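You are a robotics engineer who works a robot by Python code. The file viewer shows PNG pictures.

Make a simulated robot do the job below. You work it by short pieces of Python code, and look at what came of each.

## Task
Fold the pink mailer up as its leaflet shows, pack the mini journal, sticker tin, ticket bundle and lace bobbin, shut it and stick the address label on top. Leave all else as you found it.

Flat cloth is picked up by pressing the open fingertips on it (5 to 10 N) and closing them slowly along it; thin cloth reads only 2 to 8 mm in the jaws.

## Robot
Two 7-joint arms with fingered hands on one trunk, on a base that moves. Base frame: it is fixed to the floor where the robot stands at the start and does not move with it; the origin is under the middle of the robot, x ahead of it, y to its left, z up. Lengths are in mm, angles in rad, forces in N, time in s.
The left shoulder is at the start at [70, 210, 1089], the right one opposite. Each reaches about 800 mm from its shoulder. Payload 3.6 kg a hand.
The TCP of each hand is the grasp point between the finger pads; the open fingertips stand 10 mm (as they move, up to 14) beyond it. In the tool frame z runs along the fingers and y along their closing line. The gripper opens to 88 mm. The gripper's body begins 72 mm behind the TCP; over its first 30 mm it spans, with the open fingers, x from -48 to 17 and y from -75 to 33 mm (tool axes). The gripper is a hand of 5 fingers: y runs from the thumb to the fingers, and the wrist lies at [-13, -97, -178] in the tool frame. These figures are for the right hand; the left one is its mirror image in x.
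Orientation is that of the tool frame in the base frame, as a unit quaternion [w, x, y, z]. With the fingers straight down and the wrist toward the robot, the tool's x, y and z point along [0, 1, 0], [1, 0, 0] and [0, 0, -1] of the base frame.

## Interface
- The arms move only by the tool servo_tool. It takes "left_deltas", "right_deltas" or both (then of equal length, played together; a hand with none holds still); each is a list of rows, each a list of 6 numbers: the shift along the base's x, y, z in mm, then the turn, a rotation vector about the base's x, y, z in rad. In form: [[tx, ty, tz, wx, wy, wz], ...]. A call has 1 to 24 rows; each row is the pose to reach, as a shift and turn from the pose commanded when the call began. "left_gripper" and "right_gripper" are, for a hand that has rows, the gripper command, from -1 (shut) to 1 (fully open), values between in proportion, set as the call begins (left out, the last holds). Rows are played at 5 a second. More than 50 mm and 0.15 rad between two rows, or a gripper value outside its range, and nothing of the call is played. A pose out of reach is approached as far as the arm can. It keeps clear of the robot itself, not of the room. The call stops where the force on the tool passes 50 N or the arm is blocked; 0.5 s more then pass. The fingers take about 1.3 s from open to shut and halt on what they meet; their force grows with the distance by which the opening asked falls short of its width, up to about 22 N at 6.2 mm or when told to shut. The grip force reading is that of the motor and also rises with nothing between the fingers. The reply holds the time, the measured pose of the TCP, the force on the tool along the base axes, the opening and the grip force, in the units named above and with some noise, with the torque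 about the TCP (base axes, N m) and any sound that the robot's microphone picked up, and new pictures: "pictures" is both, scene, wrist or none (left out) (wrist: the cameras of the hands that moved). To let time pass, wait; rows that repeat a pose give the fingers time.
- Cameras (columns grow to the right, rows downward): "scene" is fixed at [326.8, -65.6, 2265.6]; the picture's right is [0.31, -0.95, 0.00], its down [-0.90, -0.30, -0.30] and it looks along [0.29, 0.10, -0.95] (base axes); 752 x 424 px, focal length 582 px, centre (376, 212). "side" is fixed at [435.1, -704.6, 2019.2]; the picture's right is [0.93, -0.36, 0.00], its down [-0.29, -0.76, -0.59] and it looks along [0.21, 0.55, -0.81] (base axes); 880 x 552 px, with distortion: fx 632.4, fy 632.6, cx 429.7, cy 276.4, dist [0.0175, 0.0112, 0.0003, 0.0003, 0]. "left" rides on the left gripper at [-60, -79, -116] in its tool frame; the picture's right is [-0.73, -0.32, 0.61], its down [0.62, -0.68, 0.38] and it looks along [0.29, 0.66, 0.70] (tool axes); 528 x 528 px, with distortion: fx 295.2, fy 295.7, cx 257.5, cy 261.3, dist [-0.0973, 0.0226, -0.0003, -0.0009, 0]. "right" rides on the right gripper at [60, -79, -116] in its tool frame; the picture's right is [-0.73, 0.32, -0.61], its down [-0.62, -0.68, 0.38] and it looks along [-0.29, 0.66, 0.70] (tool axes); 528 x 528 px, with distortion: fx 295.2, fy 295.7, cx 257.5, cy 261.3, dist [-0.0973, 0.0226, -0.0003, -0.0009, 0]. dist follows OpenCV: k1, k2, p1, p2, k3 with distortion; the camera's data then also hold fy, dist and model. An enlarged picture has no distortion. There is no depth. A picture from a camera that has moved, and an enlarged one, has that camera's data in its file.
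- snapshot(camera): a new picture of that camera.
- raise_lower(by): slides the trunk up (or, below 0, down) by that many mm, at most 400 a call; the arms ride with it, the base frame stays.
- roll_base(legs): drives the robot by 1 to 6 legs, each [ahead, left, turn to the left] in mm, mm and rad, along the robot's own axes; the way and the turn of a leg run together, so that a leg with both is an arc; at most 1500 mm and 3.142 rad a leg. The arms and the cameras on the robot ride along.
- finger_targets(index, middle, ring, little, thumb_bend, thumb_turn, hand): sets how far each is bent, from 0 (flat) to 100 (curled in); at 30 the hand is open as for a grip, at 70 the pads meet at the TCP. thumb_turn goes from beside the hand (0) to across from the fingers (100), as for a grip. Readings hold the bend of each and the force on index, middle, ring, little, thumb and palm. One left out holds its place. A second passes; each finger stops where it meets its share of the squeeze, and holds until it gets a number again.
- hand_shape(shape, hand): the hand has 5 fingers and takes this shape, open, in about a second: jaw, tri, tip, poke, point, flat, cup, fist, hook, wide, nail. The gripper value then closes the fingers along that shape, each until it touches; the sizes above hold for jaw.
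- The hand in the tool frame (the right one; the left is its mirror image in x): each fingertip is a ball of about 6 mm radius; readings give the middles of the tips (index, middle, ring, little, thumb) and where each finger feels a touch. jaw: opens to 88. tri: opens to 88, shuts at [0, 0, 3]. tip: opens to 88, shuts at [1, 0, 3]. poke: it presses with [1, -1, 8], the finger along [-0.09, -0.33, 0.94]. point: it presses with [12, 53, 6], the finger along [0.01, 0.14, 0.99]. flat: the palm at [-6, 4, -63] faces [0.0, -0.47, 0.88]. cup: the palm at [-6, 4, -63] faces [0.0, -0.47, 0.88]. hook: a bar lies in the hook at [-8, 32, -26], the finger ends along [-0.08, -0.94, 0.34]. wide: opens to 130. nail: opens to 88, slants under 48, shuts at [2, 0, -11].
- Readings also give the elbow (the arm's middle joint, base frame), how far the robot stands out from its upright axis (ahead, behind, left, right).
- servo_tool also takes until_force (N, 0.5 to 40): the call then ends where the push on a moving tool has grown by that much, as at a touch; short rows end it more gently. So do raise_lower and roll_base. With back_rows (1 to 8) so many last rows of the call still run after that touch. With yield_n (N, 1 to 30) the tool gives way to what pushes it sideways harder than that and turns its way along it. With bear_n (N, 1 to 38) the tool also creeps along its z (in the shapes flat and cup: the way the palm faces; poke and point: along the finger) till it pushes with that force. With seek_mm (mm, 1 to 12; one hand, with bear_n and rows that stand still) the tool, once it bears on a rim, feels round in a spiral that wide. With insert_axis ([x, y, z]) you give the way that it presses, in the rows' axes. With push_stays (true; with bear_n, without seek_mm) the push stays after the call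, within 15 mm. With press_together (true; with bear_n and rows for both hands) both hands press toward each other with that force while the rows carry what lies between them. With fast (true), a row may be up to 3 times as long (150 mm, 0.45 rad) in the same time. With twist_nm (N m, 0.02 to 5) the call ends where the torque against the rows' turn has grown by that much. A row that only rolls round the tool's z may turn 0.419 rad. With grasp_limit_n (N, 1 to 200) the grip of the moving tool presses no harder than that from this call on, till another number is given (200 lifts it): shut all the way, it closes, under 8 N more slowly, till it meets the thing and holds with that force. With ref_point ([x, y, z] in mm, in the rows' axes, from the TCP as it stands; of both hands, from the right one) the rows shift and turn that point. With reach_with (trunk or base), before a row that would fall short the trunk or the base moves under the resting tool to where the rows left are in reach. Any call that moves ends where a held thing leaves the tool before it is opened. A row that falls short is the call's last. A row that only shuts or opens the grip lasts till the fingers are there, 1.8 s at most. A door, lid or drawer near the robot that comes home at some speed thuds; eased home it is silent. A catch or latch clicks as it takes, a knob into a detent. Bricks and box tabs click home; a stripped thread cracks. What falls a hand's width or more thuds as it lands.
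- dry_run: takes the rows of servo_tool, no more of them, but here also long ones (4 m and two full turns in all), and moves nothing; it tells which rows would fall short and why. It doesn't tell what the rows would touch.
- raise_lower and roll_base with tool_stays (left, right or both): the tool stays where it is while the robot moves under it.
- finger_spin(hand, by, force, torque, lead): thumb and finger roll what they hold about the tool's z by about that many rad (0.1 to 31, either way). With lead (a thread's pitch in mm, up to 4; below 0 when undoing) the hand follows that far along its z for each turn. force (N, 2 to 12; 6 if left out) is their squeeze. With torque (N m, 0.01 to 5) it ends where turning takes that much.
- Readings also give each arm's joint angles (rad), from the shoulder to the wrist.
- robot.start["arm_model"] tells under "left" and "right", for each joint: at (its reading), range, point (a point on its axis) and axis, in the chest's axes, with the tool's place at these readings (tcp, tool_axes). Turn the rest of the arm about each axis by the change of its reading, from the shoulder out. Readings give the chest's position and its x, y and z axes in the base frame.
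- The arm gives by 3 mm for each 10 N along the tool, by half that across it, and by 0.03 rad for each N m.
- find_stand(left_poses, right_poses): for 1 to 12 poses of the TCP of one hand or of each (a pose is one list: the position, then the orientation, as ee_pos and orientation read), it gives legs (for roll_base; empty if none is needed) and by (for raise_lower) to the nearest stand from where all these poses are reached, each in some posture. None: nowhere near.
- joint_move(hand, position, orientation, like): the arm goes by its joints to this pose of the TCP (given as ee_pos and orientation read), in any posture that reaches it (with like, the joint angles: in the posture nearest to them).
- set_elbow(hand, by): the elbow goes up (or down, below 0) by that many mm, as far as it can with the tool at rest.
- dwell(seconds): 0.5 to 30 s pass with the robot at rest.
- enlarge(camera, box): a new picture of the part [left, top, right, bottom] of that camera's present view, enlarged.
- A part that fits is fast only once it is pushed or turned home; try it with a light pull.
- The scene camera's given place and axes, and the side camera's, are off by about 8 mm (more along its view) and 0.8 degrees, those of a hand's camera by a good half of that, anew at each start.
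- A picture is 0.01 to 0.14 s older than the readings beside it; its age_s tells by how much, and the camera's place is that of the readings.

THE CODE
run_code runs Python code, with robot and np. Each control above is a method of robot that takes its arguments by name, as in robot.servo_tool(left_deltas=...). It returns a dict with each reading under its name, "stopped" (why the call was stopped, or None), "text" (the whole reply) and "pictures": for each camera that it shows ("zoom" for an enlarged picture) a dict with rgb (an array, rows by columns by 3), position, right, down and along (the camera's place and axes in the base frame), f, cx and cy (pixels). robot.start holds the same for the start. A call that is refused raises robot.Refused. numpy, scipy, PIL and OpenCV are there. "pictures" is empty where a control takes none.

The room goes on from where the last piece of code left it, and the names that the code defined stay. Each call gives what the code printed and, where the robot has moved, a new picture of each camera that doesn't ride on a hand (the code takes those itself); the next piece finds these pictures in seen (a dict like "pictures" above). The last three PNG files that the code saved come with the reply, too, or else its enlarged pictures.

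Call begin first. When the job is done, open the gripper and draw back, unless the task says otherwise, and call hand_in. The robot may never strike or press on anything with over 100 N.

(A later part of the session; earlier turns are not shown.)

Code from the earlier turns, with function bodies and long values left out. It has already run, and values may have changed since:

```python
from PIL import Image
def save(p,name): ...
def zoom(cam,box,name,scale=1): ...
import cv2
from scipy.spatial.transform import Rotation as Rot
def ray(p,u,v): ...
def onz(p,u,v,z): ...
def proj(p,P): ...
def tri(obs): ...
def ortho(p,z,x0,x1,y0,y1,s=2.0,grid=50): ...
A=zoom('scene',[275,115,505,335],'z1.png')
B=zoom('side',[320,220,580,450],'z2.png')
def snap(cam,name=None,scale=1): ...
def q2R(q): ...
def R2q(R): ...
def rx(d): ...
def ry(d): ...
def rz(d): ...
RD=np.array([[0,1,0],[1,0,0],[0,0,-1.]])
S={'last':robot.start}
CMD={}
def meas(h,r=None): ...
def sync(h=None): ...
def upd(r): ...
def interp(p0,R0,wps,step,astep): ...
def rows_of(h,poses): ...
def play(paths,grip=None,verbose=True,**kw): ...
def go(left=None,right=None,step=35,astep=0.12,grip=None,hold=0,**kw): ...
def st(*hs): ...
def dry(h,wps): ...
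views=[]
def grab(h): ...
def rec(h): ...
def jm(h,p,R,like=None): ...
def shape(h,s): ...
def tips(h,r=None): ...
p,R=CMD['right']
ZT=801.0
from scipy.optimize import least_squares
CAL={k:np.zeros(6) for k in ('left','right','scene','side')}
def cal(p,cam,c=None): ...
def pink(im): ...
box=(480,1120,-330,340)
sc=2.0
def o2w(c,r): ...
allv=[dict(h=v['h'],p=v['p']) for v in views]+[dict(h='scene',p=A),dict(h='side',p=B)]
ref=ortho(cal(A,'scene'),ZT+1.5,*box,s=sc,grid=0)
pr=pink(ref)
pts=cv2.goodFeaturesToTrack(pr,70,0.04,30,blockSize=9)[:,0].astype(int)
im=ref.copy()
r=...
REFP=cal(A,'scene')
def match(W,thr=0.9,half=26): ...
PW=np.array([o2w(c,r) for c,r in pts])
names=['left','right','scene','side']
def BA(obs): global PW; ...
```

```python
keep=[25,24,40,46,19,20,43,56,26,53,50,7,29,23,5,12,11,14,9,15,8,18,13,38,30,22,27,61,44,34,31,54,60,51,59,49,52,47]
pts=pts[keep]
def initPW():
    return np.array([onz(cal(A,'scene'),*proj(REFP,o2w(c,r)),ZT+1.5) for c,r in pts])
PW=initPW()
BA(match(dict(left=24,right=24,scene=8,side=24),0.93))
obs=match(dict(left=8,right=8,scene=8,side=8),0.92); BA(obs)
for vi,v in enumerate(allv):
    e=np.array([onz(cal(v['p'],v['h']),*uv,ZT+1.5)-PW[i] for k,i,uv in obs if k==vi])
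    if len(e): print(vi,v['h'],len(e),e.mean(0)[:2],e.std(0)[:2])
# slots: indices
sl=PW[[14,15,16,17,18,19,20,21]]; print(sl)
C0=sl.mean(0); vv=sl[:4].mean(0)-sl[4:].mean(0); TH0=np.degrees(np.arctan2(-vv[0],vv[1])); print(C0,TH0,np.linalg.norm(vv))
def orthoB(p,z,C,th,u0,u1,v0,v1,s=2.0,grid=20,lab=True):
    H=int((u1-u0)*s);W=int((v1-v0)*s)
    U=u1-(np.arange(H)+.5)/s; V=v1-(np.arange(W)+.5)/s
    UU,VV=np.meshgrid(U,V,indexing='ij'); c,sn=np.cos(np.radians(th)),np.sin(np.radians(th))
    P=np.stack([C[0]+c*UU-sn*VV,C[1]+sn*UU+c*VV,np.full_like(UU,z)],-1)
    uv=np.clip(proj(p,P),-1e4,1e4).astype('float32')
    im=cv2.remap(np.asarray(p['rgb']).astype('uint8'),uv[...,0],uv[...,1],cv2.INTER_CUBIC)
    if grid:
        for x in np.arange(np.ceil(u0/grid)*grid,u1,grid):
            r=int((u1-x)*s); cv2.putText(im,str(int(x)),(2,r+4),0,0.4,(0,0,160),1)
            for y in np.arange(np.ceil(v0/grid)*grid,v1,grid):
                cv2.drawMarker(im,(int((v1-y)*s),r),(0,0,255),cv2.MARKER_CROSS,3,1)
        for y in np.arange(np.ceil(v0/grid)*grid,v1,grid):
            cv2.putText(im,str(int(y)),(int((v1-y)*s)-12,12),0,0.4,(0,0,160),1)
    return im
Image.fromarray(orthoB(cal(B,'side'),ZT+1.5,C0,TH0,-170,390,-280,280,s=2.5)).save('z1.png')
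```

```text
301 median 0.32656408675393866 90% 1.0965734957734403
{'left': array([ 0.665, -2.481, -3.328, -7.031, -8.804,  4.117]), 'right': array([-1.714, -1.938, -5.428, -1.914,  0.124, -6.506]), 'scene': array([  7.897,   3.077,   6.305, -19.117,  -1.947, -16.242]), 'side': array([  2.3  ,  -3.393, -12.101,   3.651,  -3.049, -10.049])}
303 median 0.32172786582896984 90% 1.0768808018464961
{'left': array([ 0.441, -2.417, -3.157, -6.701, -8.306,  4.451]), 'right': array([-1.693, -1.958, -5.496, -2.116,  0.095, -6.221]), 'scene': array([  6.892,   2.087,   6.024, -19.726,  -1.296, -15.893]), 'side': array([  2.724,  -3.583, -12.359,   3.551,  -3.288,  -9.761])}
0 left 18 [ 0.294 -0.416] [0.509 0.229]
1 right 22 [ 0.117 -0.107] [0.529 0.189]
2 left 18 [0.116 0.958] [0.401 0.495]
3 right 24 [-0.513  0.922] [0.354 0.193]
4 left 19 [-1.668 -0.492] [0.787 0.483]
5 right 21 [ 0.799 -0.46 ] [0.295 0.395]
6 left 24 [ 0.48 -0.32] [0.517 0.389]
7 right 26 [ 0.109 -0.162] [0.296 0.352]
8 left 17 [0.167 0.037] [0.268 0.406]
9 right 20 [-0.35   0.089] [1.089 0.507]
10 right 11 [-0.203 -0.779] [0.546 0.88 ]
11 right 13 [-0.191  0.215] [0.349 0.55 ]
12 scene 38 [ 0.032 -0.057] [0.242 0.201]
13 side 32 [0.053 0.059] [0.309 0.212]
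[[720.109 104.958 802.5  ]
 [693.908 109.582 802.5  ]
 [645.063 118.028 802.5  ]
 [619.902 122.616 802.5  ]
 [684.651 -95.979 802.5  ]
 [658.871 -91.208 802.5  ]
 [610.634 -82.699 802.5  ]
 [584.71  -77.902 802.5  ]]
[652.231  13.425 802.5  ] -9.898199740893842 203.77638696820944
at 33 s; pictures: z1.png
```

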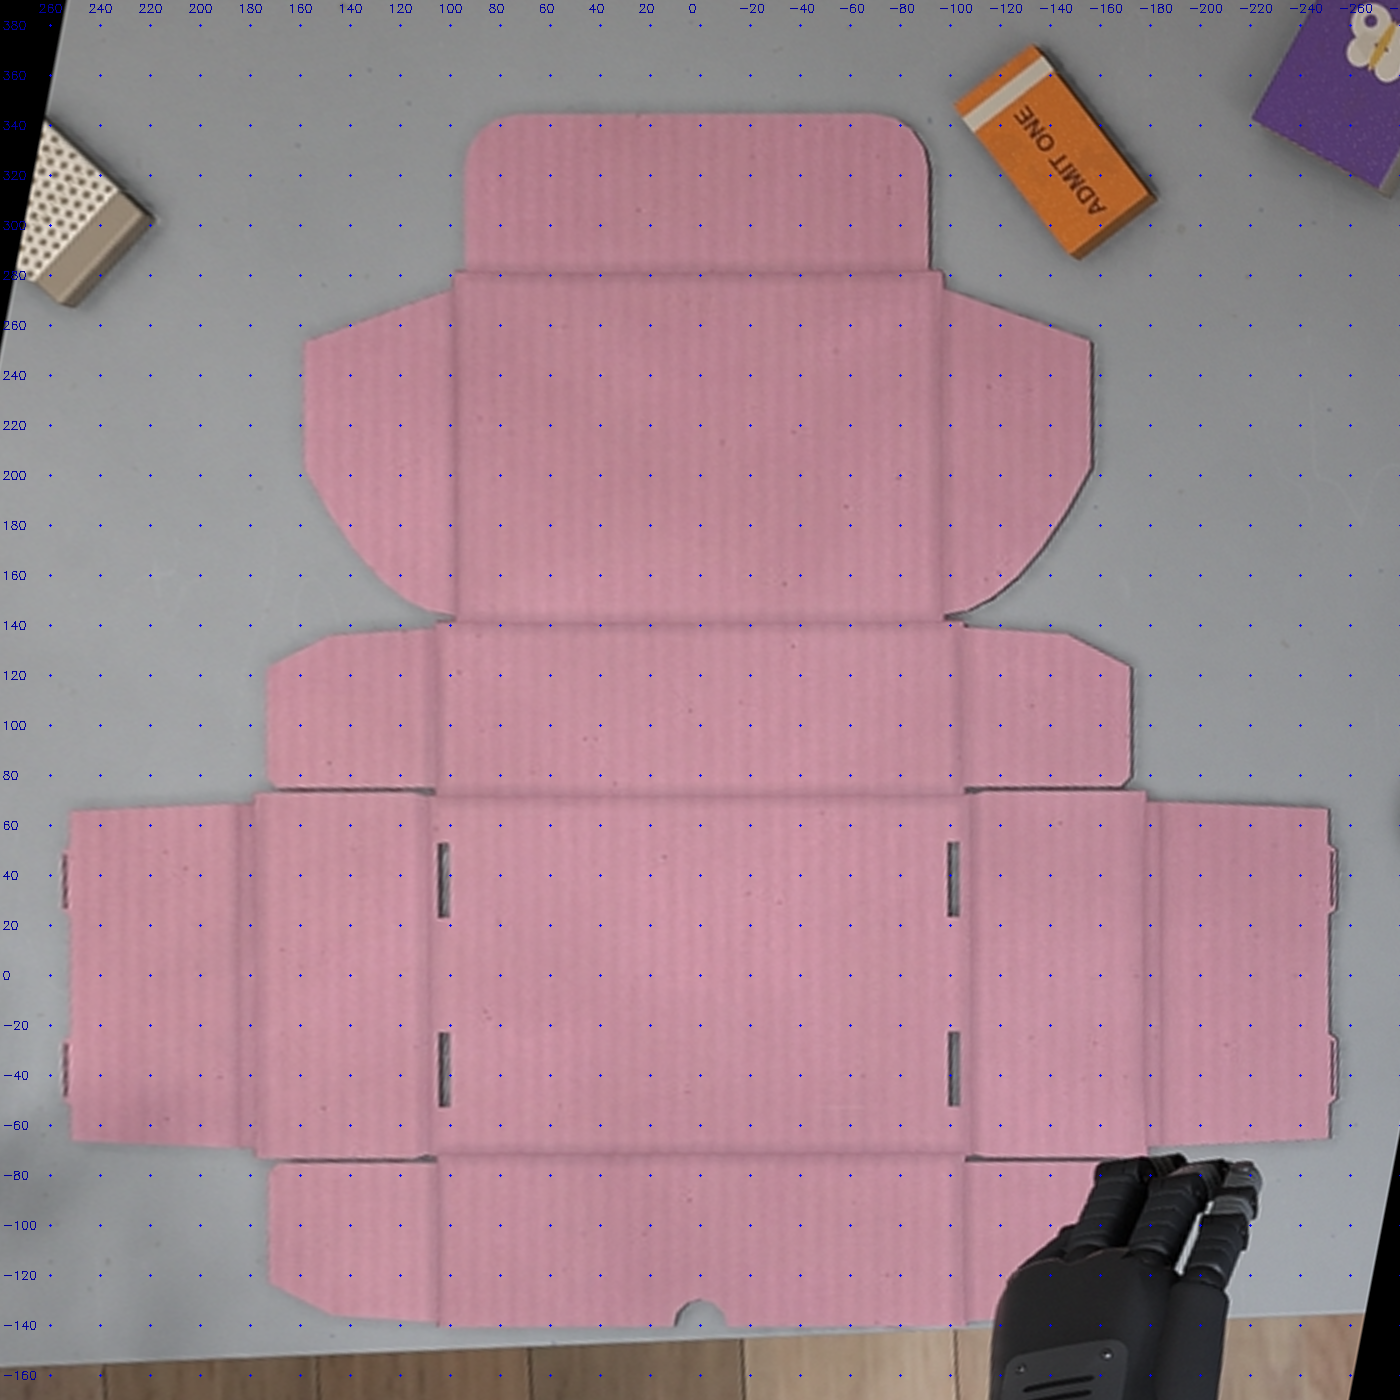

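```python
go(right=([520,-200,1000],RD))
r=upd(robot.raise_lower(by=80)); sync(); st()
FD=[]
def ft(h,**k):
    r=upd(robot.finger_targets(hand=h,**k)); return r
for b in (0,10,20,30,40,50,60,70,80,90,100):
    ft('right',index=b,middle=b,ring=b,little=b,thumb_bend=0,thumb_turn=0); r=upd(robot.dwell(seconds=0.5))
    FD.append((r['right_bend'],r['right_fingertips'])); print(r['right_bend'],r['right_fingertips'])
ft('right',index=0,middle=0,ring=0,little=0)
for tt in (0,50,100):
  for b in (0,30,50,70,100):
    ft('right',thumb_bend=b,thumb_turn=tt); r=upd(robot.dwell(seconds=0.5))
    FD.append((r['right_bend'],r['right_fingertips'])); print(r['right_bend'][4:],r['right_fingertips'][4])
for s in ('jaw','tri','tip','poke','point','flat','cup','fist','hook','wide','nail'):
    shape('right',s); r=upd(robot.dwell(seconds=0.6)); print(s,r['right_bend'],r['right_fingertips'],r['right_ee_pos'])
```

```text
left t 36.3 pos [ 561.6  229.9 1079.9] err [0. 0. 0.] 0.0deg F [0.4, 0.2, -0.3] gap 87.7 ff [0.0, 0.1, 0.0, 0.0, 0.1, 0.1] elb [244.6, 441.1, 1275.2]
right t 36.3 pos [ 519.7 -199.2 1079.1] err [0. 0. 0.] 0.0deg F [0.1, 0.5, -0.2] gap 0.0 ff [0.0, 0.0, 0.0, 0.1, 0.0, 0.0] elb [243.9, -444.2, 1270.0]
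[48.0, 54.0, 67.0, 71.0, 34.0, 63.0] [[6.2, 23.8, 6.9], [-7.8, 28.0, -6.6], [-22.1, 18.6, -13.3], [-40.0, 12.6, -22.1], [46.8, -56.2, -11.6]]
[31.0, 19.0, 25.0, 39.0, 1.0, 11.0] [[6.0, 48.3, 2.4], [-9.1, 64.9, -3.0], [-25.7, 57.1, -6.5], [-38.7, 41.3, -18.6], [88.5, -42.7, -66.7]]
[21.0, 20.0, 21.0, 20.0, 1.0, 0.0] [[6.6, 59.0, -1.8], [-8.8, 64.0, 0.5], [-24.2, 62.6, -4.0], [-40.2, 52.9, -20.2], [89.5, -37.7, -75.1]]
[31.0, 30.0, 30.0, 30.0, 1.0, 0.0] [[4.8, 47.5, 3.3], [-9.2, 49.4, 4.2], [-23.2, 50.9, 1.3], [-37.5, 48.6, -15.7], [89.5, -37.7, -75.1]]
[40.0, 39.0, 40.0, 41.0, 1.0, 0.0] [[4.8, 39.5, 2.7], [-9.3, 39.3, 4.1], [-23.9, 39.9, 1.1], [-36.7, 39.1, -11.9], [89.5, -37.7, -75.1]]
[50.0, 49.0, 49.0, 41.0, 1.0, 0.0] [[4.6, 27.9, 2.6], [-9.6, 29.3, 3.9], [-23.8, 29.2, 0.8], [-38.7, 38.0, -12.2], [89.5, -37.7, -75.1]]
[60.0, 60.0, 60.0, 56.0, 1.0, 0.0] [[5.2, 17.4, 3.0], [-9.3, 17.8, 2.6], [-23.3, 16.7, 0.3], [-37.9, 22.0, -9.5], [89.5, -37.7, -75.1]]
[69.0, 70.0, 70.0, 69.0, 1.0, 0.0] [[5.6, 5.9, 3.8], [-8.7, 6.3, 3.7], [-22.8, 6.5, 0.5], [-34.4, 8.9, -9.4], [89.5, -37.7, -75.1]]
[79.0, 80.0, 80.0, 80.0, 1.0, 0.0] [[4.5, -9.3, -9.6], [-8.0, -8.2, -13.3], [-21.1, -10.1, -17.2], [-33.1, -8.9, -23.9], [89.5, -37.7, -75.1]]
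[90.0, 90.0, 90.0, 90.0, 0.0, 0.0] [[3.1, -14.5, -32.3], [-8.2, -11.9, -33.0], [-19.2, -14.4, -35.7], [-28.4, -13.0, -41.4], [90.1, -38.5, -75.4]]
[100.0, 100.0, 100.0, 100.0, 0.0, 0.0] [[4.6, -4.8, -49.6], [-7.8, -6.1, -47.8], [-21.0, -8.3, -51.5], [-30.9, -8.1, -56.0], [90.1, -38.5, -75.4]]
[0.0, 0.0] [90.1, -38.5, -75.4]
[34.0, 2.0] [91.3, -24.0, -66.9]
[39.0, 10.0] [83.5, -3.9, -62.6]
[34.0, 10.0] [80.0, 9.8, -52.6]
[99.0, 0.0] [32.1, 36.6, -44.5]
[5.0, 50.0] [62.0, -61.2, -26.6]
[31.0, 51.0] [59.9, -46.8, -17.7]
[32.0, 56.0] [58.3, -37.7, -14.3]
[76.0, 40.0] [49.9, -6.8, -9.2]
[100.0, 15.0] [28.3, 31.9, -34.8]
[13.0, 56.0] [51.2, -61.2, -17.1]
[32.0, 100.0] [-0.7, -50.4, 0.6]
[32.0, 100.0] [-2.5, -41.6, 3.2]
[32.0, 100.0] [-2.1, -15.0, 5.2]
[97.0, 70.0] [11.3, 22.1, -15.1]
jaw [30.0, 30.0, 30.0, 30.0, 35.0, 97.0] [[5.1, 49.0, 2.2], [-8.4, 50.3, 3.1], [-23.1, 50.4, -0.2], [-36.1, 48.0, -16.0], [-0.5, -49.9, 1.1]] [519.4, -200.9, 1077.5]
tri [31.0, 30.0, 95.0, 96.0, 35.0, 97.0] [[7.1, 49.1, 1.9], [-7.4, 50.3, 3.2], [-20.9, -5.9, -45.9], [-30.3, -7.0, -52.5], [-0.5, -49.9, 1.1]] [519.4, -200.9, 1077.5]
tip [31.0, 93.0, 95.0, 96.0, 35.0, 97.0] [[0.2, 47.8, 2.5], [-6.8, -3.5, -39.8], [-20.9, -5.9, -45.9], [-30.3, -7.0, -52.5], [-0.5, -49.9, 1.1]] [519.4, -200.9, 1077.5]
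poke [71.0, 93.0, 95.0, 96.0, 100.0, 100.0] [[2.5, 0.1, 2.1], [-7.8, -2.8, -39.4], [-20.5, -6.2, -46.3], [-32.3, -7.8, -52.9], [6.3, -2.9, -34.0]] [519.4, -200.9, 1077.5]
point [29.0, 100.0, 100.0, 100.0, 98.0, 87.0] [[11.8, 49.3, 2.3], [-7.9, -6.0, -48.2], [-21.0, -7.3, -52.6], [-30.8, -7.9, -56.4], [15.6, 25.4, -23.2]] [519.4, -200.9, 1077.5]
flat [2.0, 0.0, 1.0, 0.0, 32.0, 1.0] [[9.4, 78.8, -17.2], [-8.3, 90.2, -16.4], [-26.9, 81.2, -19.8], [-45.7, 63.3, -30.6], [34.0, 47.0, -38.3]] [519.4, -200.9, 1077.5]
cup [0.0, 0.0, 0.0, 0.0, 75.0, 24.0] [[15.9, 82.7, -24.0], [-8.0, 90.0, -17.3], [-31.5, 84.1, -24.0], [-54.0, 64.1, -33.1], [45.3, 33.8, -30.4]] [519.4, -200.9, 1077.5]
fist [100.0, 100.0, 100.0, 100.0, 86.0, 85.0] [[4.4, -5.4, -49.2], [-7.8, -5.5, -47.4], [-22.0, -7.6, -51.7], [-30.9, -8.4, -56.0], [17.0, 14.5, -16.2]] [519.3, -200.9, 1077.5]
hook [60.0, 53.0, 58.0, 68.0, 76.0, 13.0] [[5.8, 28.0, -14.1], [-9.3, 31.1, -9.1], [-23.1, 26.1, -13.3], [-39.3, 17.9, -25.6], [40.9, 40.4, -34.9]] [519.4, -200.9, 1077.5]
wide [13.0, 15.0, 12.0, 0.0, 0.0, 100.0] [[4.5, 70.7, -13.2], [-9.2, 71.2, -12.5], [-23.2, 70.7, -14.4], [-39.1, 66.4, -33.3], [0.2, -70.7, -14.5]] [519.4, -200.9, 1077.5]
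nail [31.0, 93.0, 95.0, 96.0, 34.0, 98.0] [[-0.3, 50.6, 0.7], [-7.0, -2.7, -39.0], [-20.9, -6.0, -46.0], [-30.9, -7.6, -52.4], [-0.2, -49.0, 1.4]] [519.4, -200.9, 1077.5]
at 106 s; pictures: scene, side
```

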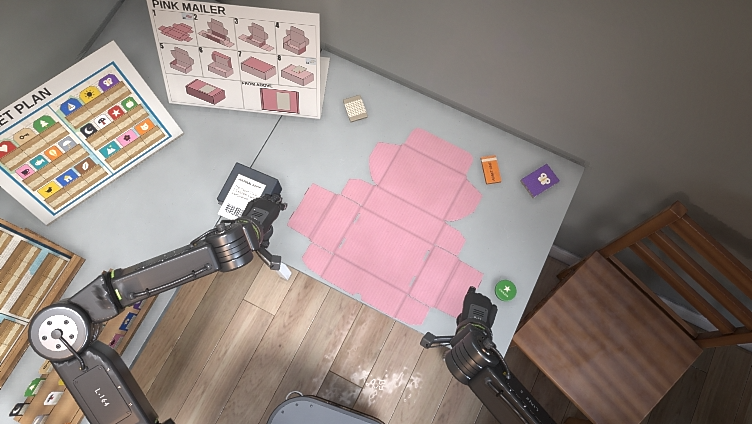

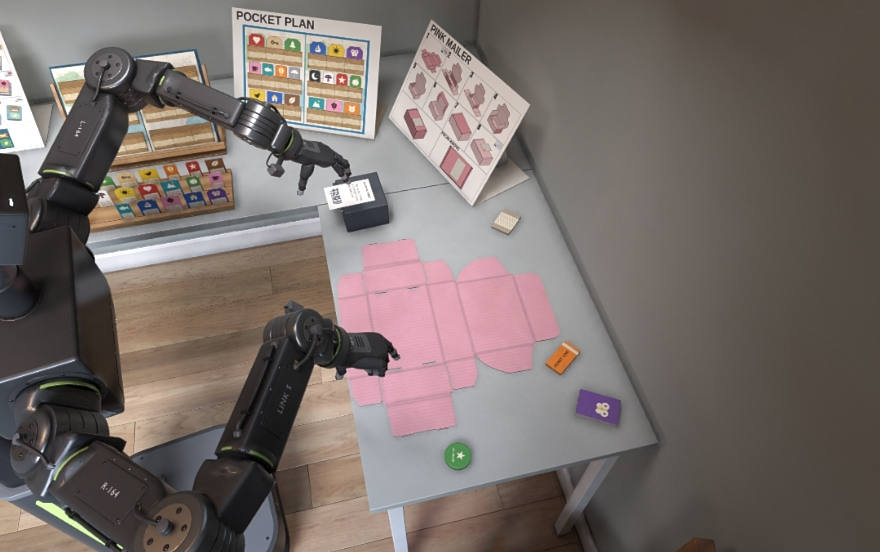

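```python
go(right=([420,-380,1080],RD))
Rl=rx(-52)@RD
print(dry('left',(np.array([540,60,1090.]),Rl)))
go(left=([540,60,1090],Rl)); st()
SIDE=cal(robot.start['pictures']['side'],'side'); SCENE=cal(robot.start['pictures']['scene'],'scene')
def zoomat(cam,P,w,name=None,scale=1):
    base=SIDE if cam=='side' else SCENE
    u,v=proj(base,P); H,W=base['rgb'].shape[:2]; h=w*H/W
    l=int(np.clip(u-w/2,0,W-w)); t=int(np.clip(v-h/2,0,H-h))
    p=robot.enlarge(camera=cam,box=[l,t,int(l+w),int(t+h)])['pictures']['zoom']
    if name:
        im=Image.fromarray(np.asarray(p['rgb']).astype('uint8'))
        if scale!=1: im=im.resize((int(im.width*scale),int(im.height*scale)),Image.LANCZOS)
        im.save(name)
    return cal(p,cam)
def handview(h,s=2.2):
    p,R=meas(h); z=zoomat('side',p+R@[0,-20,-70],240)
    Y,Z=np.meshgrid(np.arange(-130,110,1/s),np.arange(-200,30,1/s))
    P=p+np.stack([np.full_like(Y,-5 if h=='left' else 5),Y,Z],-1)@R.T
    uv=proj(z,P).astype('float32'); im=cv2.remap(z['rgb'],uv[...,0],uv[...,1],cv2.INTER_CUBIC)
    for y in range(-120,110,20):
        cv2.putText(im,str(y),(int((y+130)*s)-10,10),0,0.35,(255,255,0),1)
        for zz in range(-180,30,20):
            cv2.drawMarker(im,(int((y+130)*s),int((zz+200)*s)),(255,255,0),cv2.MARKER_CROSS,3,1)
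    for zz in range(-180,30,20): cv2.putText(im,str(zz),(0,int((zz+200)*s)+4),0,0.35,(255,255,0),1)
    for t in S['last'][h+'_fingertips']:
        q=proj(z,p+R@t); w=np.unravel_index(np.argmin(((uv-q)**2).sum(-1)),Y.shape); cv2.circle(im,(int(w[1]),int(w[0])),2,(255,0,0),-1)
    return im
def grip(h,g,n=3,**kw): return play({h:[CMD[h]]*n},{h:g},**kw)
ims=[]
for s,g in (('jaw',None),('jaw',-1),('nail',-0.2),('nail',-1),('flat',None),('point',None)):
    shape('left',s)
    if g is not None: grip('left',g)
    r=upd(robot.dwell(seconds=0.6)); print(s,g,r['left_fingertips'],r['left_finger_gap'])
    ims.append(handview('left'))
Image.fromarray(np.vstack([np.hstack(ims[:3]),np.hstack(ims[3:])])).save('z1.png')
```

```text
every row is in reach
left fingertips at the last pose, as now bent (base frame): [[588.0, 55.0, 1094.0], [589.0, 63.0, 1082.0], [589.0, 74.0, 1073.0], [587.0, 95.0, 1073.0], [489.0, 59.0, 1090.0]]
left t 111.9 pos [ 539.3   60.2 1091.6] err [-0.7  0.2  1.6] 0.2deg F [1.2, 1.0, -0.2] gap 87.7 ff [0.0, 0.0, 0.0, 0.0, 0.1, 0.1] elb [264.7, 445.0, 1219.2]
right t 111.9 pos [ 417.2 -382.6 1078.3] err [-2.8 -2.6 -1.7] 0.3deg F [0.0, -0.7, 0.2] gap 76.7 ff [0.0, 0.0, 0.1, 0.1, 0.0, 0.1] elb [71.3, -518.0, 1159.4]
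jaw None [[-4.7, 49.3, 1.5], [9.0, 49.7, 2.5], [22.9, 49.8, -0.8], [36.2, 47.6, -16.0], [0.2, -49.6, 0.6]] 87.7
jaw -1 [[-4.5, -0.2, 2.1], [10.0, 1.9, 3.2], [22.6, 2.0, 0.2], [36.5, 4.6, -10.1], [1.8, 1.7, -0.1]] 0.0
nail -0.2 [[-0.7, 23.0, -9.9], [7.2, -3.1, -39.5], [21.2, -5.6, -46.1], [29.9, -6.5, -51.9], [-0.4, -23.8, -11.0]] 34.6
nail -1 [[-3.8, 2.5, -10.9], [7.5, -3.1, -47.5], [21.0, -5.4, -52.8], [30.4, -7.0, -56.6], [-0.3, -4.2, -12.2]] 0.1
flat None [[-9.7, 80.2, -20.9], [8.8, 88.9, -15.6], [28.2, 81.7, -20.0], [46.3, 63.0, -29.8], [-34.1, 47.4, -40.1]] 80.4
point None [[-12.0, 52.1, 0.5], [7.3, -6.5, -47.7], [20.6, -7.9, -52.2], [31.3, -8.7, -56.2], [-15.3, 25.7, -23.3]] 80.5
at 135 s; pictures: scene, side, z1.png
```

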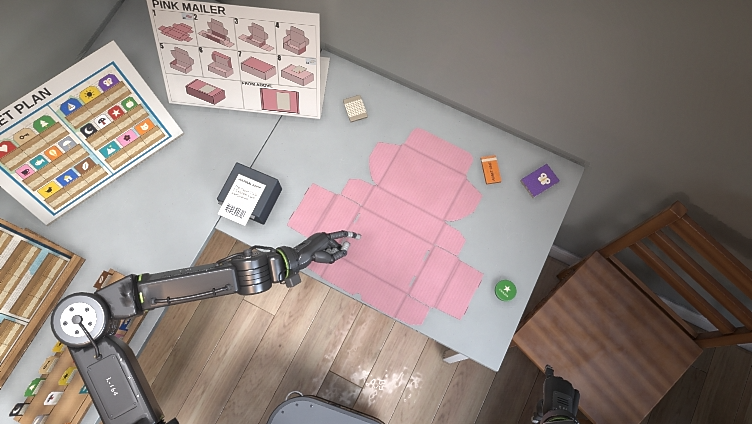

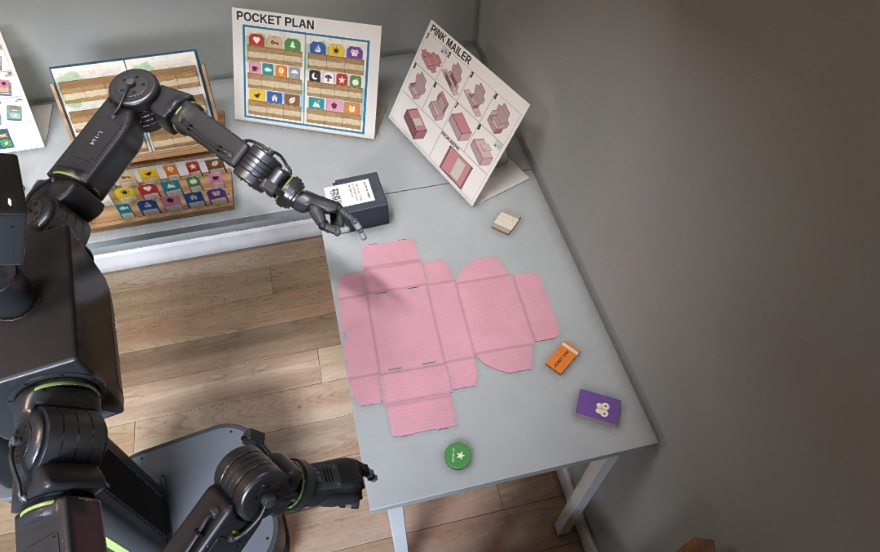

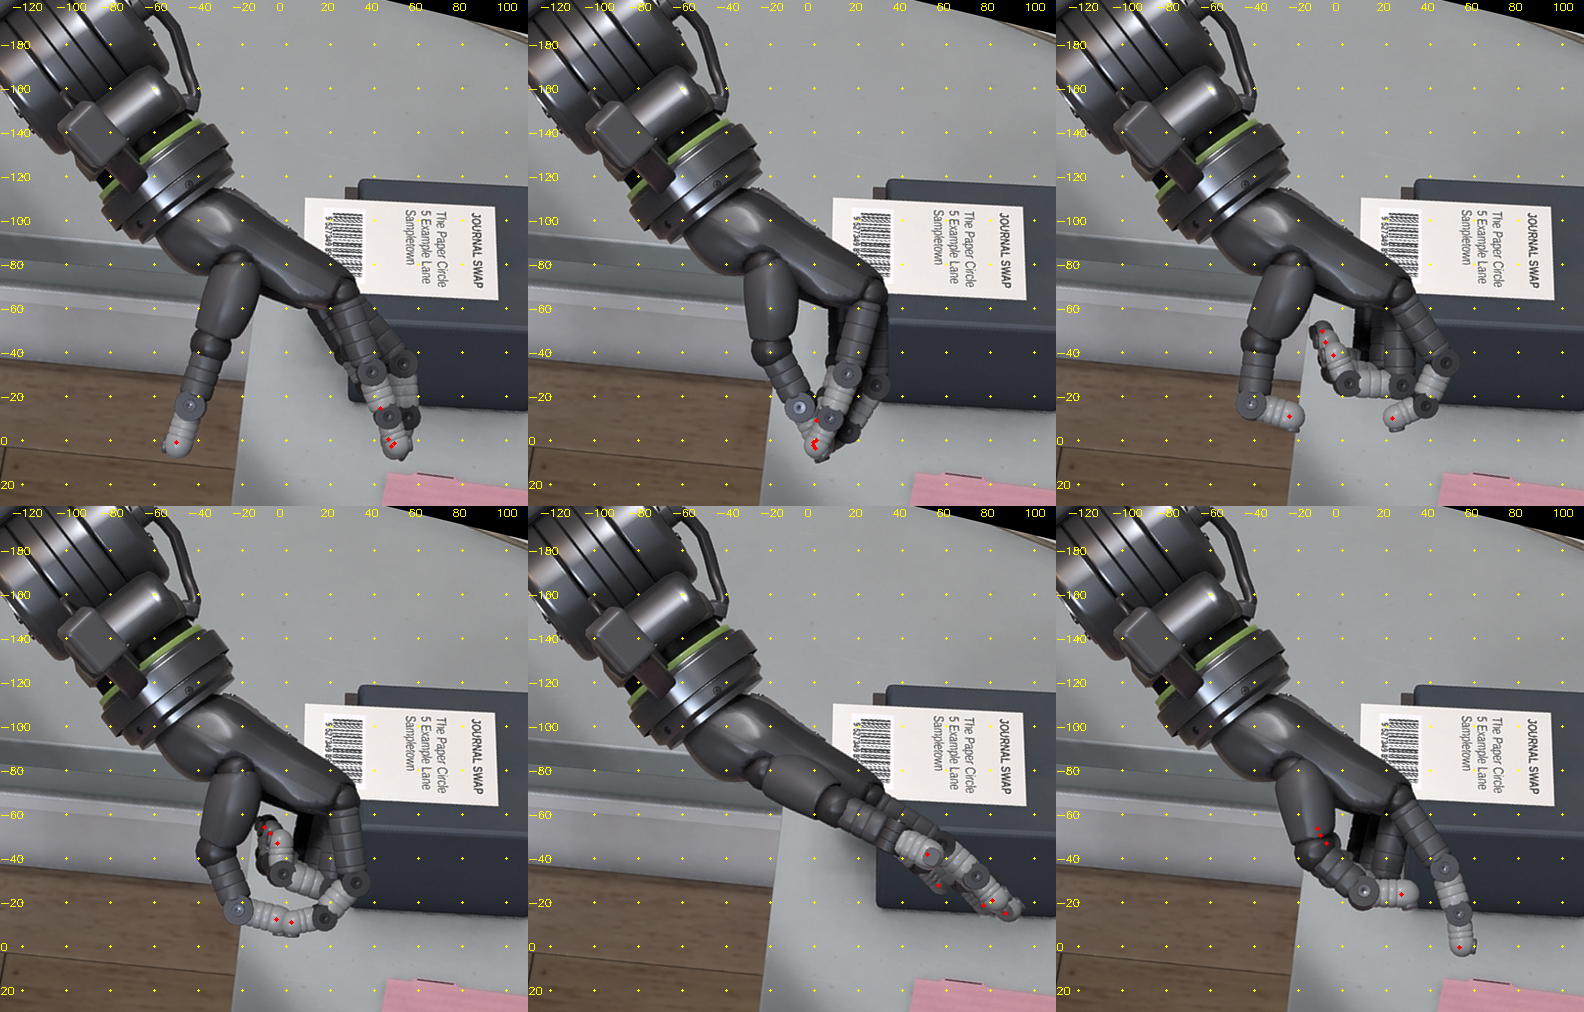

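```python
shape('left','nail'); grip('left',-0.2); r=upd(robot.dwell(seconds=0.6)); print(r['left_fingertips'],r['left_bend'])
p,R=meas('left'); z=zoomat('side',p+R@[0,0,-15],70,'z1.png',1.5)
pl=robot.enlarge(camera='left',box=[150,230,370,450])['pictures']['zoom']; Image.fromarray(pl['rgb']).resize((900,900),Image.LANCZOS).save('z2.png')
shape('left','jaw'); r=upd(robot.dwell(seconds=0.6))
z=zoomat('side',p+R@[0,0,-15],90,'z3.png',1.5)
```

```text
[[-0.8, 23.9, -10.6], [7.5, -2.7, -39.8], [20.6, -6.1, -45.5], [29.9, -6.7, -51.4], [0.5, -23.9, -10.8]] [63.0, 93.0, 95.0, 96.0, 42.0, 100.0]
at 144 s; pictures: scene, side, z1.png, z2.png, z3.png
```

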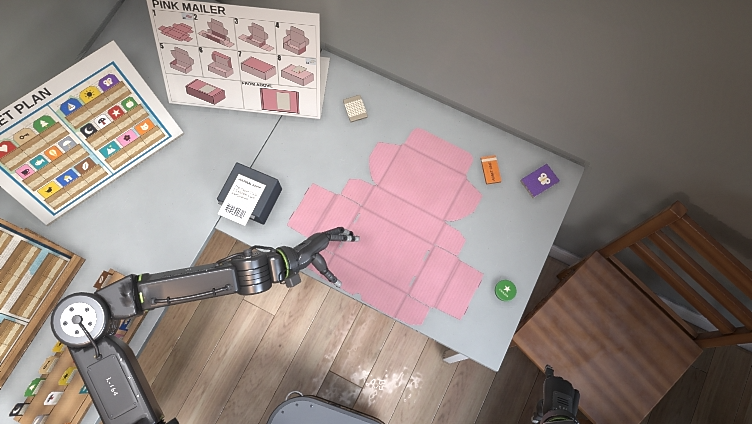

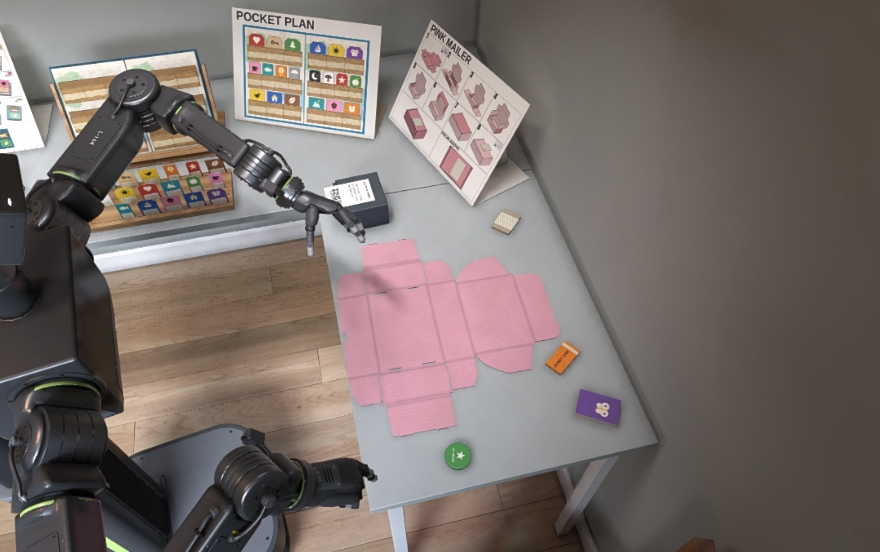

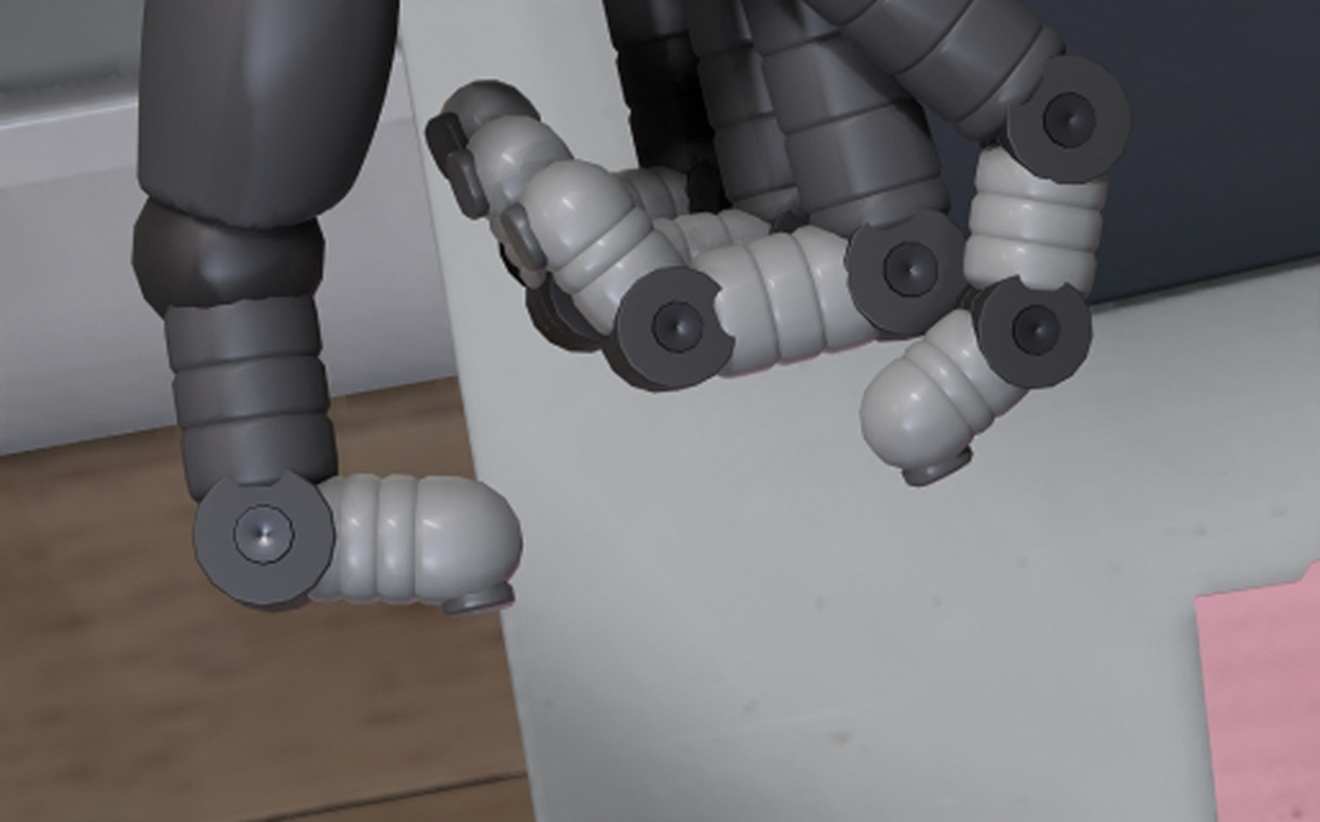

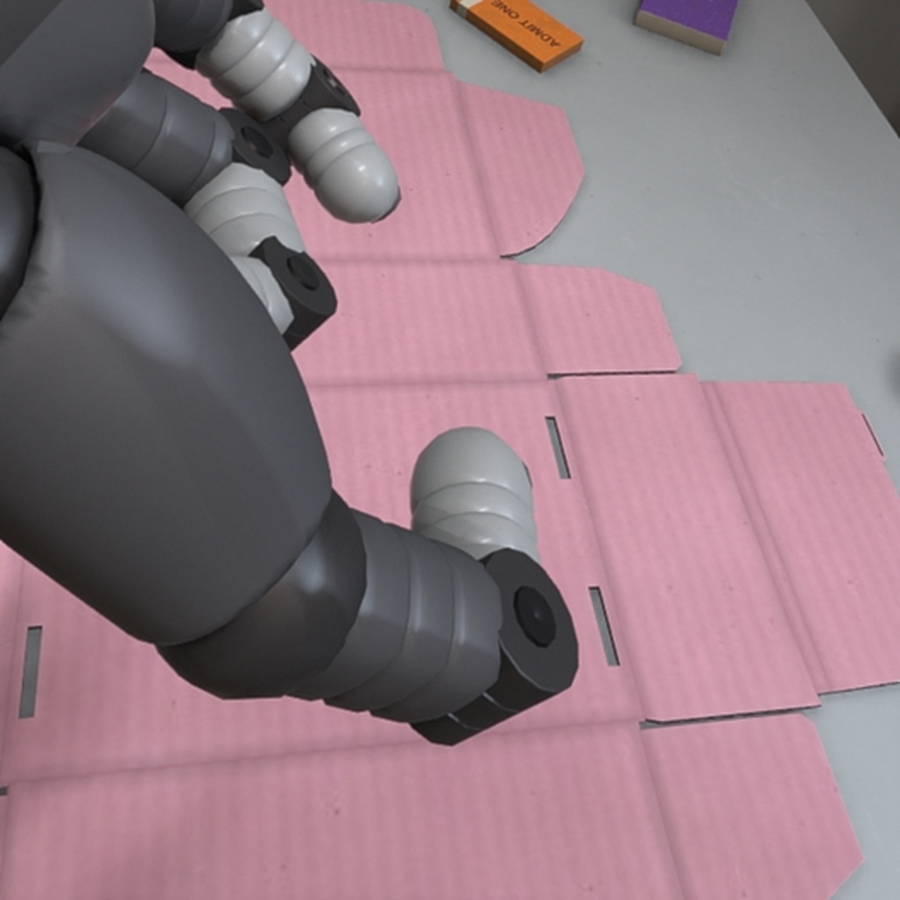

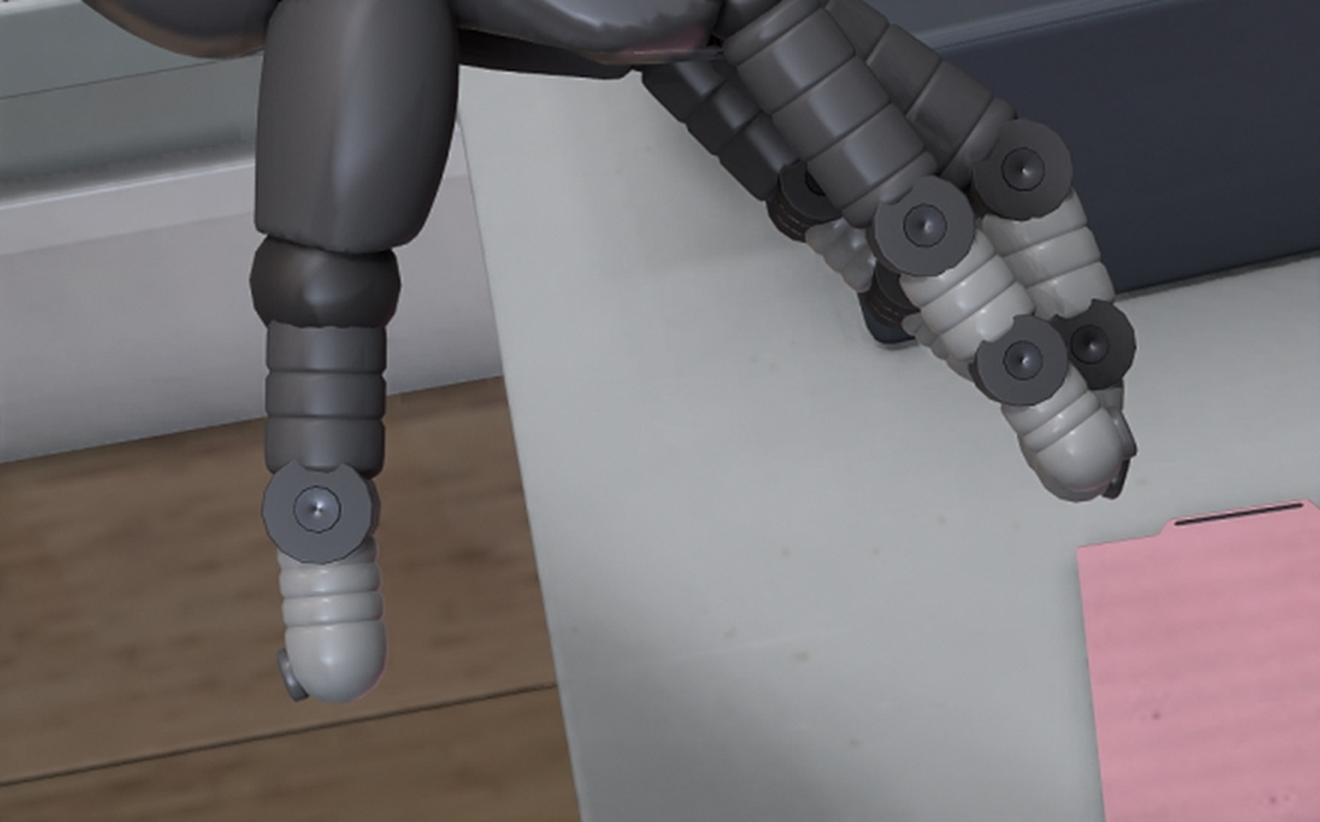

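```python
go(left=([470,200,1080],RD),right=([470,-200,1080],RD)); shape('right','jaw')
def drive_to(x,y,deg,**kw):
    x0,y0,h0=S['last']['robot x, y, heading']
    d=np.array([x-x0,y-y0]); c,s=np.cos(h0),np.sin(h0)
    legs=[[float(c*d[0]+s*d[1]),float(-s*d[0]+c*d[1]),0.0]]
    dt=np.radians(deg)-h0
    if np.linalg.norm(d)<3: legs=[]
    if abs(dt)>0.01: legs.append([0.,0.,float(dt)])
    r=upd(robot.roll_base(legs=legs,**kw)); sync(); print(r['stopped'],r['robot x, y, heading'],r['stands out']); return r
drive_to(150,100,-9.9); r=upd(robot.dwell(seconds=0.6)); sync(); st(); print(r['left_joint angles'],r['right_joint angles'],r['chest position'])
```

```text
None [148.6, 98.2, -0.168] [534.0, 267.0, 531.0, 532.0]
left t 152.2 pos [ 644.5  211.4 1081.9] err [0. 0. 0.] 0.0deg F [0.0, -0.2, -0.4] gap 81.6 ff [0.0, 0.1, 0.0, 0.0, 0.0, 0.0] elb [437.2, 512.2, 1273.0]
right t 152.2 pos [ 575.3 -180.9 1078.1] err [0. 0. 0.] 0.0deg F [-0.4, -0.2, 0.1] gap 81.5 ff [0.1, 0.1, 0.0, 0.1, 0.1, 0.0] elb [284.2, -398.7, 1267.5]
[2.262, 1.037, -2.028, 2.243, 1.316, -1.23, 1.248] [2.215, 1.052, -1.988, 2.253, 1.29, -1.246, 1.25] [150.3, 94.2, 1170.9]
at 152 s; pictures: scene, side
```

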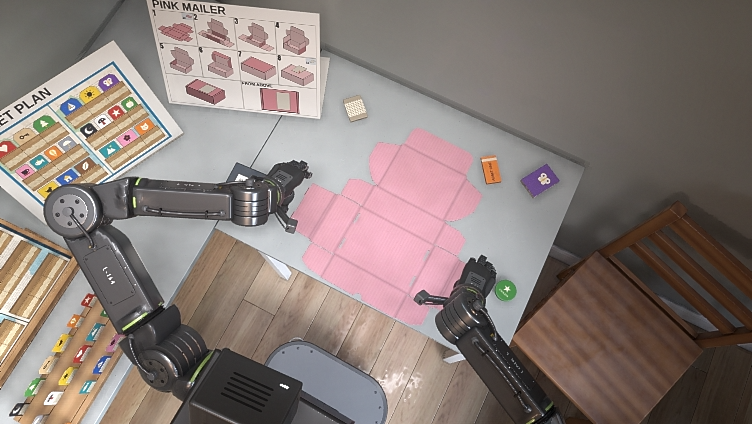

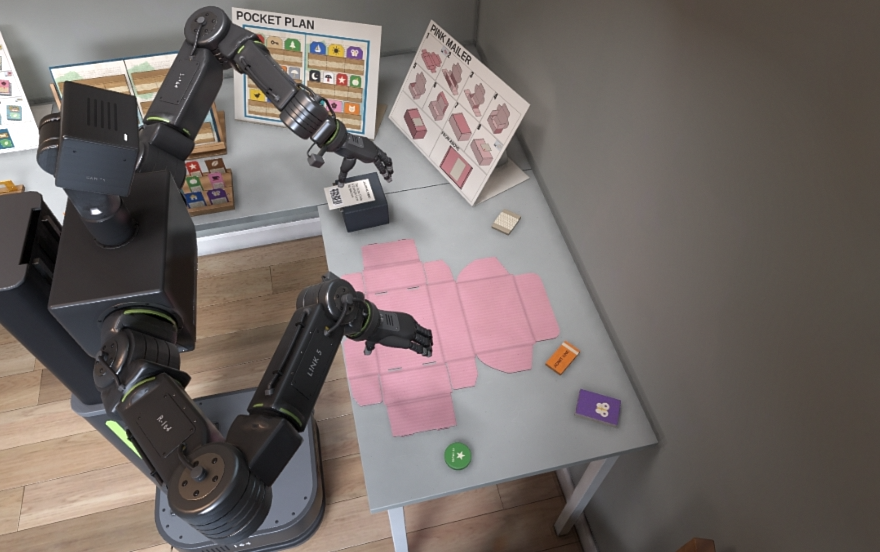

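```python
BOX=dict(c=np.array([C0[0],C0[1],ZT]),th=TH0)
def BR(): return rz(BOX['th'])
def b2w(*p):
    p=np.array(p[0] if len(p)==1 else p,float); return BOX['c']+p@BR().T
def w2b(P): return (np.asarray(P,float)-BOX['c'])@BR()
ANG=dict(F=0,Bk=0,FL=0,FR=0,BL=0,BR=0,SL=0,SR=0,PL=0,PR=0,IL=0,IR=0,Lid=0,T=0,WL=0,WR=0)
HT=0.75
def hinge(pt,ax,deg):
    T=np.eye(4); R=Rot.from_rotvec(np.array(ax,float)*np.radians(deg)).as_matrix(); pt=np.array([pt[0],pt[1],HT]); T[:3,:3]=R; T[:3,3]=pt-R@pt; return T
def frames(a):
    T={'base':np.eye(4)}
    T['F']=hinge((-71.5,0),(0,1,0),a['F']); T['Bk']=hinge((71.5,0),(0,-1,0),a['Bk'])
    T['Lid']=T['Bk']@hinge((141.5,0),(0,-1,0),a['Lid']); T['T']=T['Lid']@hinge((281,0),(0,-1,0),a['T'])
    for s,n in ((1,'L'),(-1,'R')):
        T['F'+n]=T['F']@hinge((0,105.5*s),(s,0,0),a['F'+n]); T['B'+n]=T['Bk']@hinge((0,105.5*s),(s,0,0),a['B'+n])
        T['S'+n]=hinge((0,108.3*s),(s,0,0),a['S'+n]); T['P'+n]=T['S'+n]@hinge((0,178*s),(s,0,0),a['P'+n]); T['I'+n]=T['P'+n]@hinge((0,184*s),(s,0,0),a['I'+n])
        T['W'+n]=T['Lid']@hinge((0,97*s),(s,0,0),a['W'+n])
    return T
POLY={'base':[(-71.5,108.3),(71.5,108.3),(71.5,-108.3),(-71.5,-108.3)],
 'F':[(-71.5,105.5),(-141,105.5),(-141,10),(-133,7),(-130,0),(-133,-7),(-141,-10),(-141,-105.5),(-71.5,-105.5)],
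 'Bk':[(71.5,105.5),(141.5,105.5),(141.5,-105.5),(71.5,-105.5)],
 'Lid':[(141.5,97),(281,97),(281,-97),(141.5,-97)],
 'T':[(281,93),(325,93),(339,87),(345,73),(345,-73),(339,-87),(325,-93),(281,-93)]}
for s,n in ((1,'L'),(-1,'R')):
    ear=[(75,105.5),(75,169),(78,172.5),(123.5,172.5),(136.5,147),(139,105.5)]
    POLY['B'+n]=[(u,v*s) for u,v in ear]; POLY['F'+n]=[(-u,v*s) for u,v in ear]
    POLY['S'+n]=[(u,v*s) for u,v in [(-73,108.3),(-73,178),(73,178),(73,108.3)]]
    POLY['P'+n]=[(u,v*s) for u,v in [(-69,178),(-69,184),(69,184),(69,178)]]
    POLY['I'+n]=[(u,v*s) for u,v in [(-69,184),(-66,251.5),(-51,251.5),(-49,254.5),(-27,254.5),(-25,251.5),(25,251.5),(27,254.5),(49,254.5),(51,251.5),(66,251.5),(69,184)]]
    POLY['W'+n]=[(u,v*s) for u,v in [(144,97),(146,108),(152,119),(163,131),(180,144),(203,157),(254,157),(274,97)]]
def ppt(name,u,v,w=0,a=None):
    T=frames(a or ANG)[name]; return (T@np.array([u,v,HT+w,1]))[:3]
def polys(a=None):
    T=frames(a or ANG)
    return {k:(np.array([[u,v,HT,1] for u,v in P])@T[k].T)[:,:3] for k,P in POLY.items()}
def overlay(p,a=None,scale=1,col=(0,255,255),only=None):
    im=np.ascontiguousarray(np.asarray(p['rgb']).astype('uint8'))
    if scale!=1: im=cv2.resize(im,None,fx=scale,fy=scale,interpolation=cv2.INTER_CUBIC)
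    else: im=im.copy()
    for k,P in polys(a).items():
        if only and k not in only: continue
        Pw=b2w(P); Q=np.concatenate([np.linspace(Pw[i],Pw[(i+1)%len(Pw)],8) for i in range(len(Pw))])
        q=Q-p['position']; zc=q@p['along']; ok=(zc>10)&(np.linalg.norm(q,axis=1)<zc*2.0)
        uv=(proj(p,Q)+.5)*scale-.5
        for i in range(len(Q)-1):
            if ok[i] and ok[i+1]: cv2.line(im,tuple(int(x) for x in uv[i]*8),tuple(int(x) for x in uv[i+1]*8),col,1,cv2.LINE_AA,3)
    return im
def cam(h): return cal(robot.snapshot(camera=h)['pictures'][h],h)
def out(im,name): Image.fromarray(im).save(name)
out(np.hstack([overlay(cam('left'),scale=1.5),overlay(cam('right'),scale=1.5)]),'z1.png')
s0=cal(robot.start['pictures']['scene'],'scene'); d0=cal(robot.start['pictures']['side'],'side')
print('dispenser',tri([(s0,237.5,162),(d0,376.5,172.5)]),tri([(s0,278,179),(d0,388.3,203.5)]))
print('leaflet top right',tri([(s0,319,13.5),(d0,529,103)]),'bottom right',tri([(s0,320,119),(d0,472,205)]))
print('plan top right',tri([(s0,111,41),(d0,381.5,26.5)]),'bottom',tri([(s0,183,133),(d0,375,140)]))
print('table corners',onz(s0,498,370,ZT),onz(s0,585,162,ZT),onz(d0,371,510,ZT),onz(d0,657,441,ZT),onz(d0,318,205,ZT))
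```

```text
dispenser (array([728.231, 434.82 , 873.191]), [0.6738808135219868, 0.6738808135220313]) (array([720.47 , 320.103, 874.989]), [0.7277591812207194, 0.7277591812206975])
leaflet top right (array([1080.143,  326.913, 1074.673]), [0.04420952609427981, 0.04420952609409609]) bottom right (array([937.56 , 295.024, 811.349]), [1.211060321728833, 1.211060321728876])
plan top right (array([ 861.664,  770.378, 1054.618]), [1.3542237874346865, 1.3542237874346508]) bottom (array([782.155, 637.446, 794.804]), [1.3536005328069929, 1.353600532806914])
table corners [ 460.498 -344.196  801.   ] [1056.812 -418.397  801.   ] [ 459.557 -345.146  801.   ] [1040.916 -419.19   801.   ] [565.529 445.88  801.   ]
at 154 s; pictures: z1.png
```

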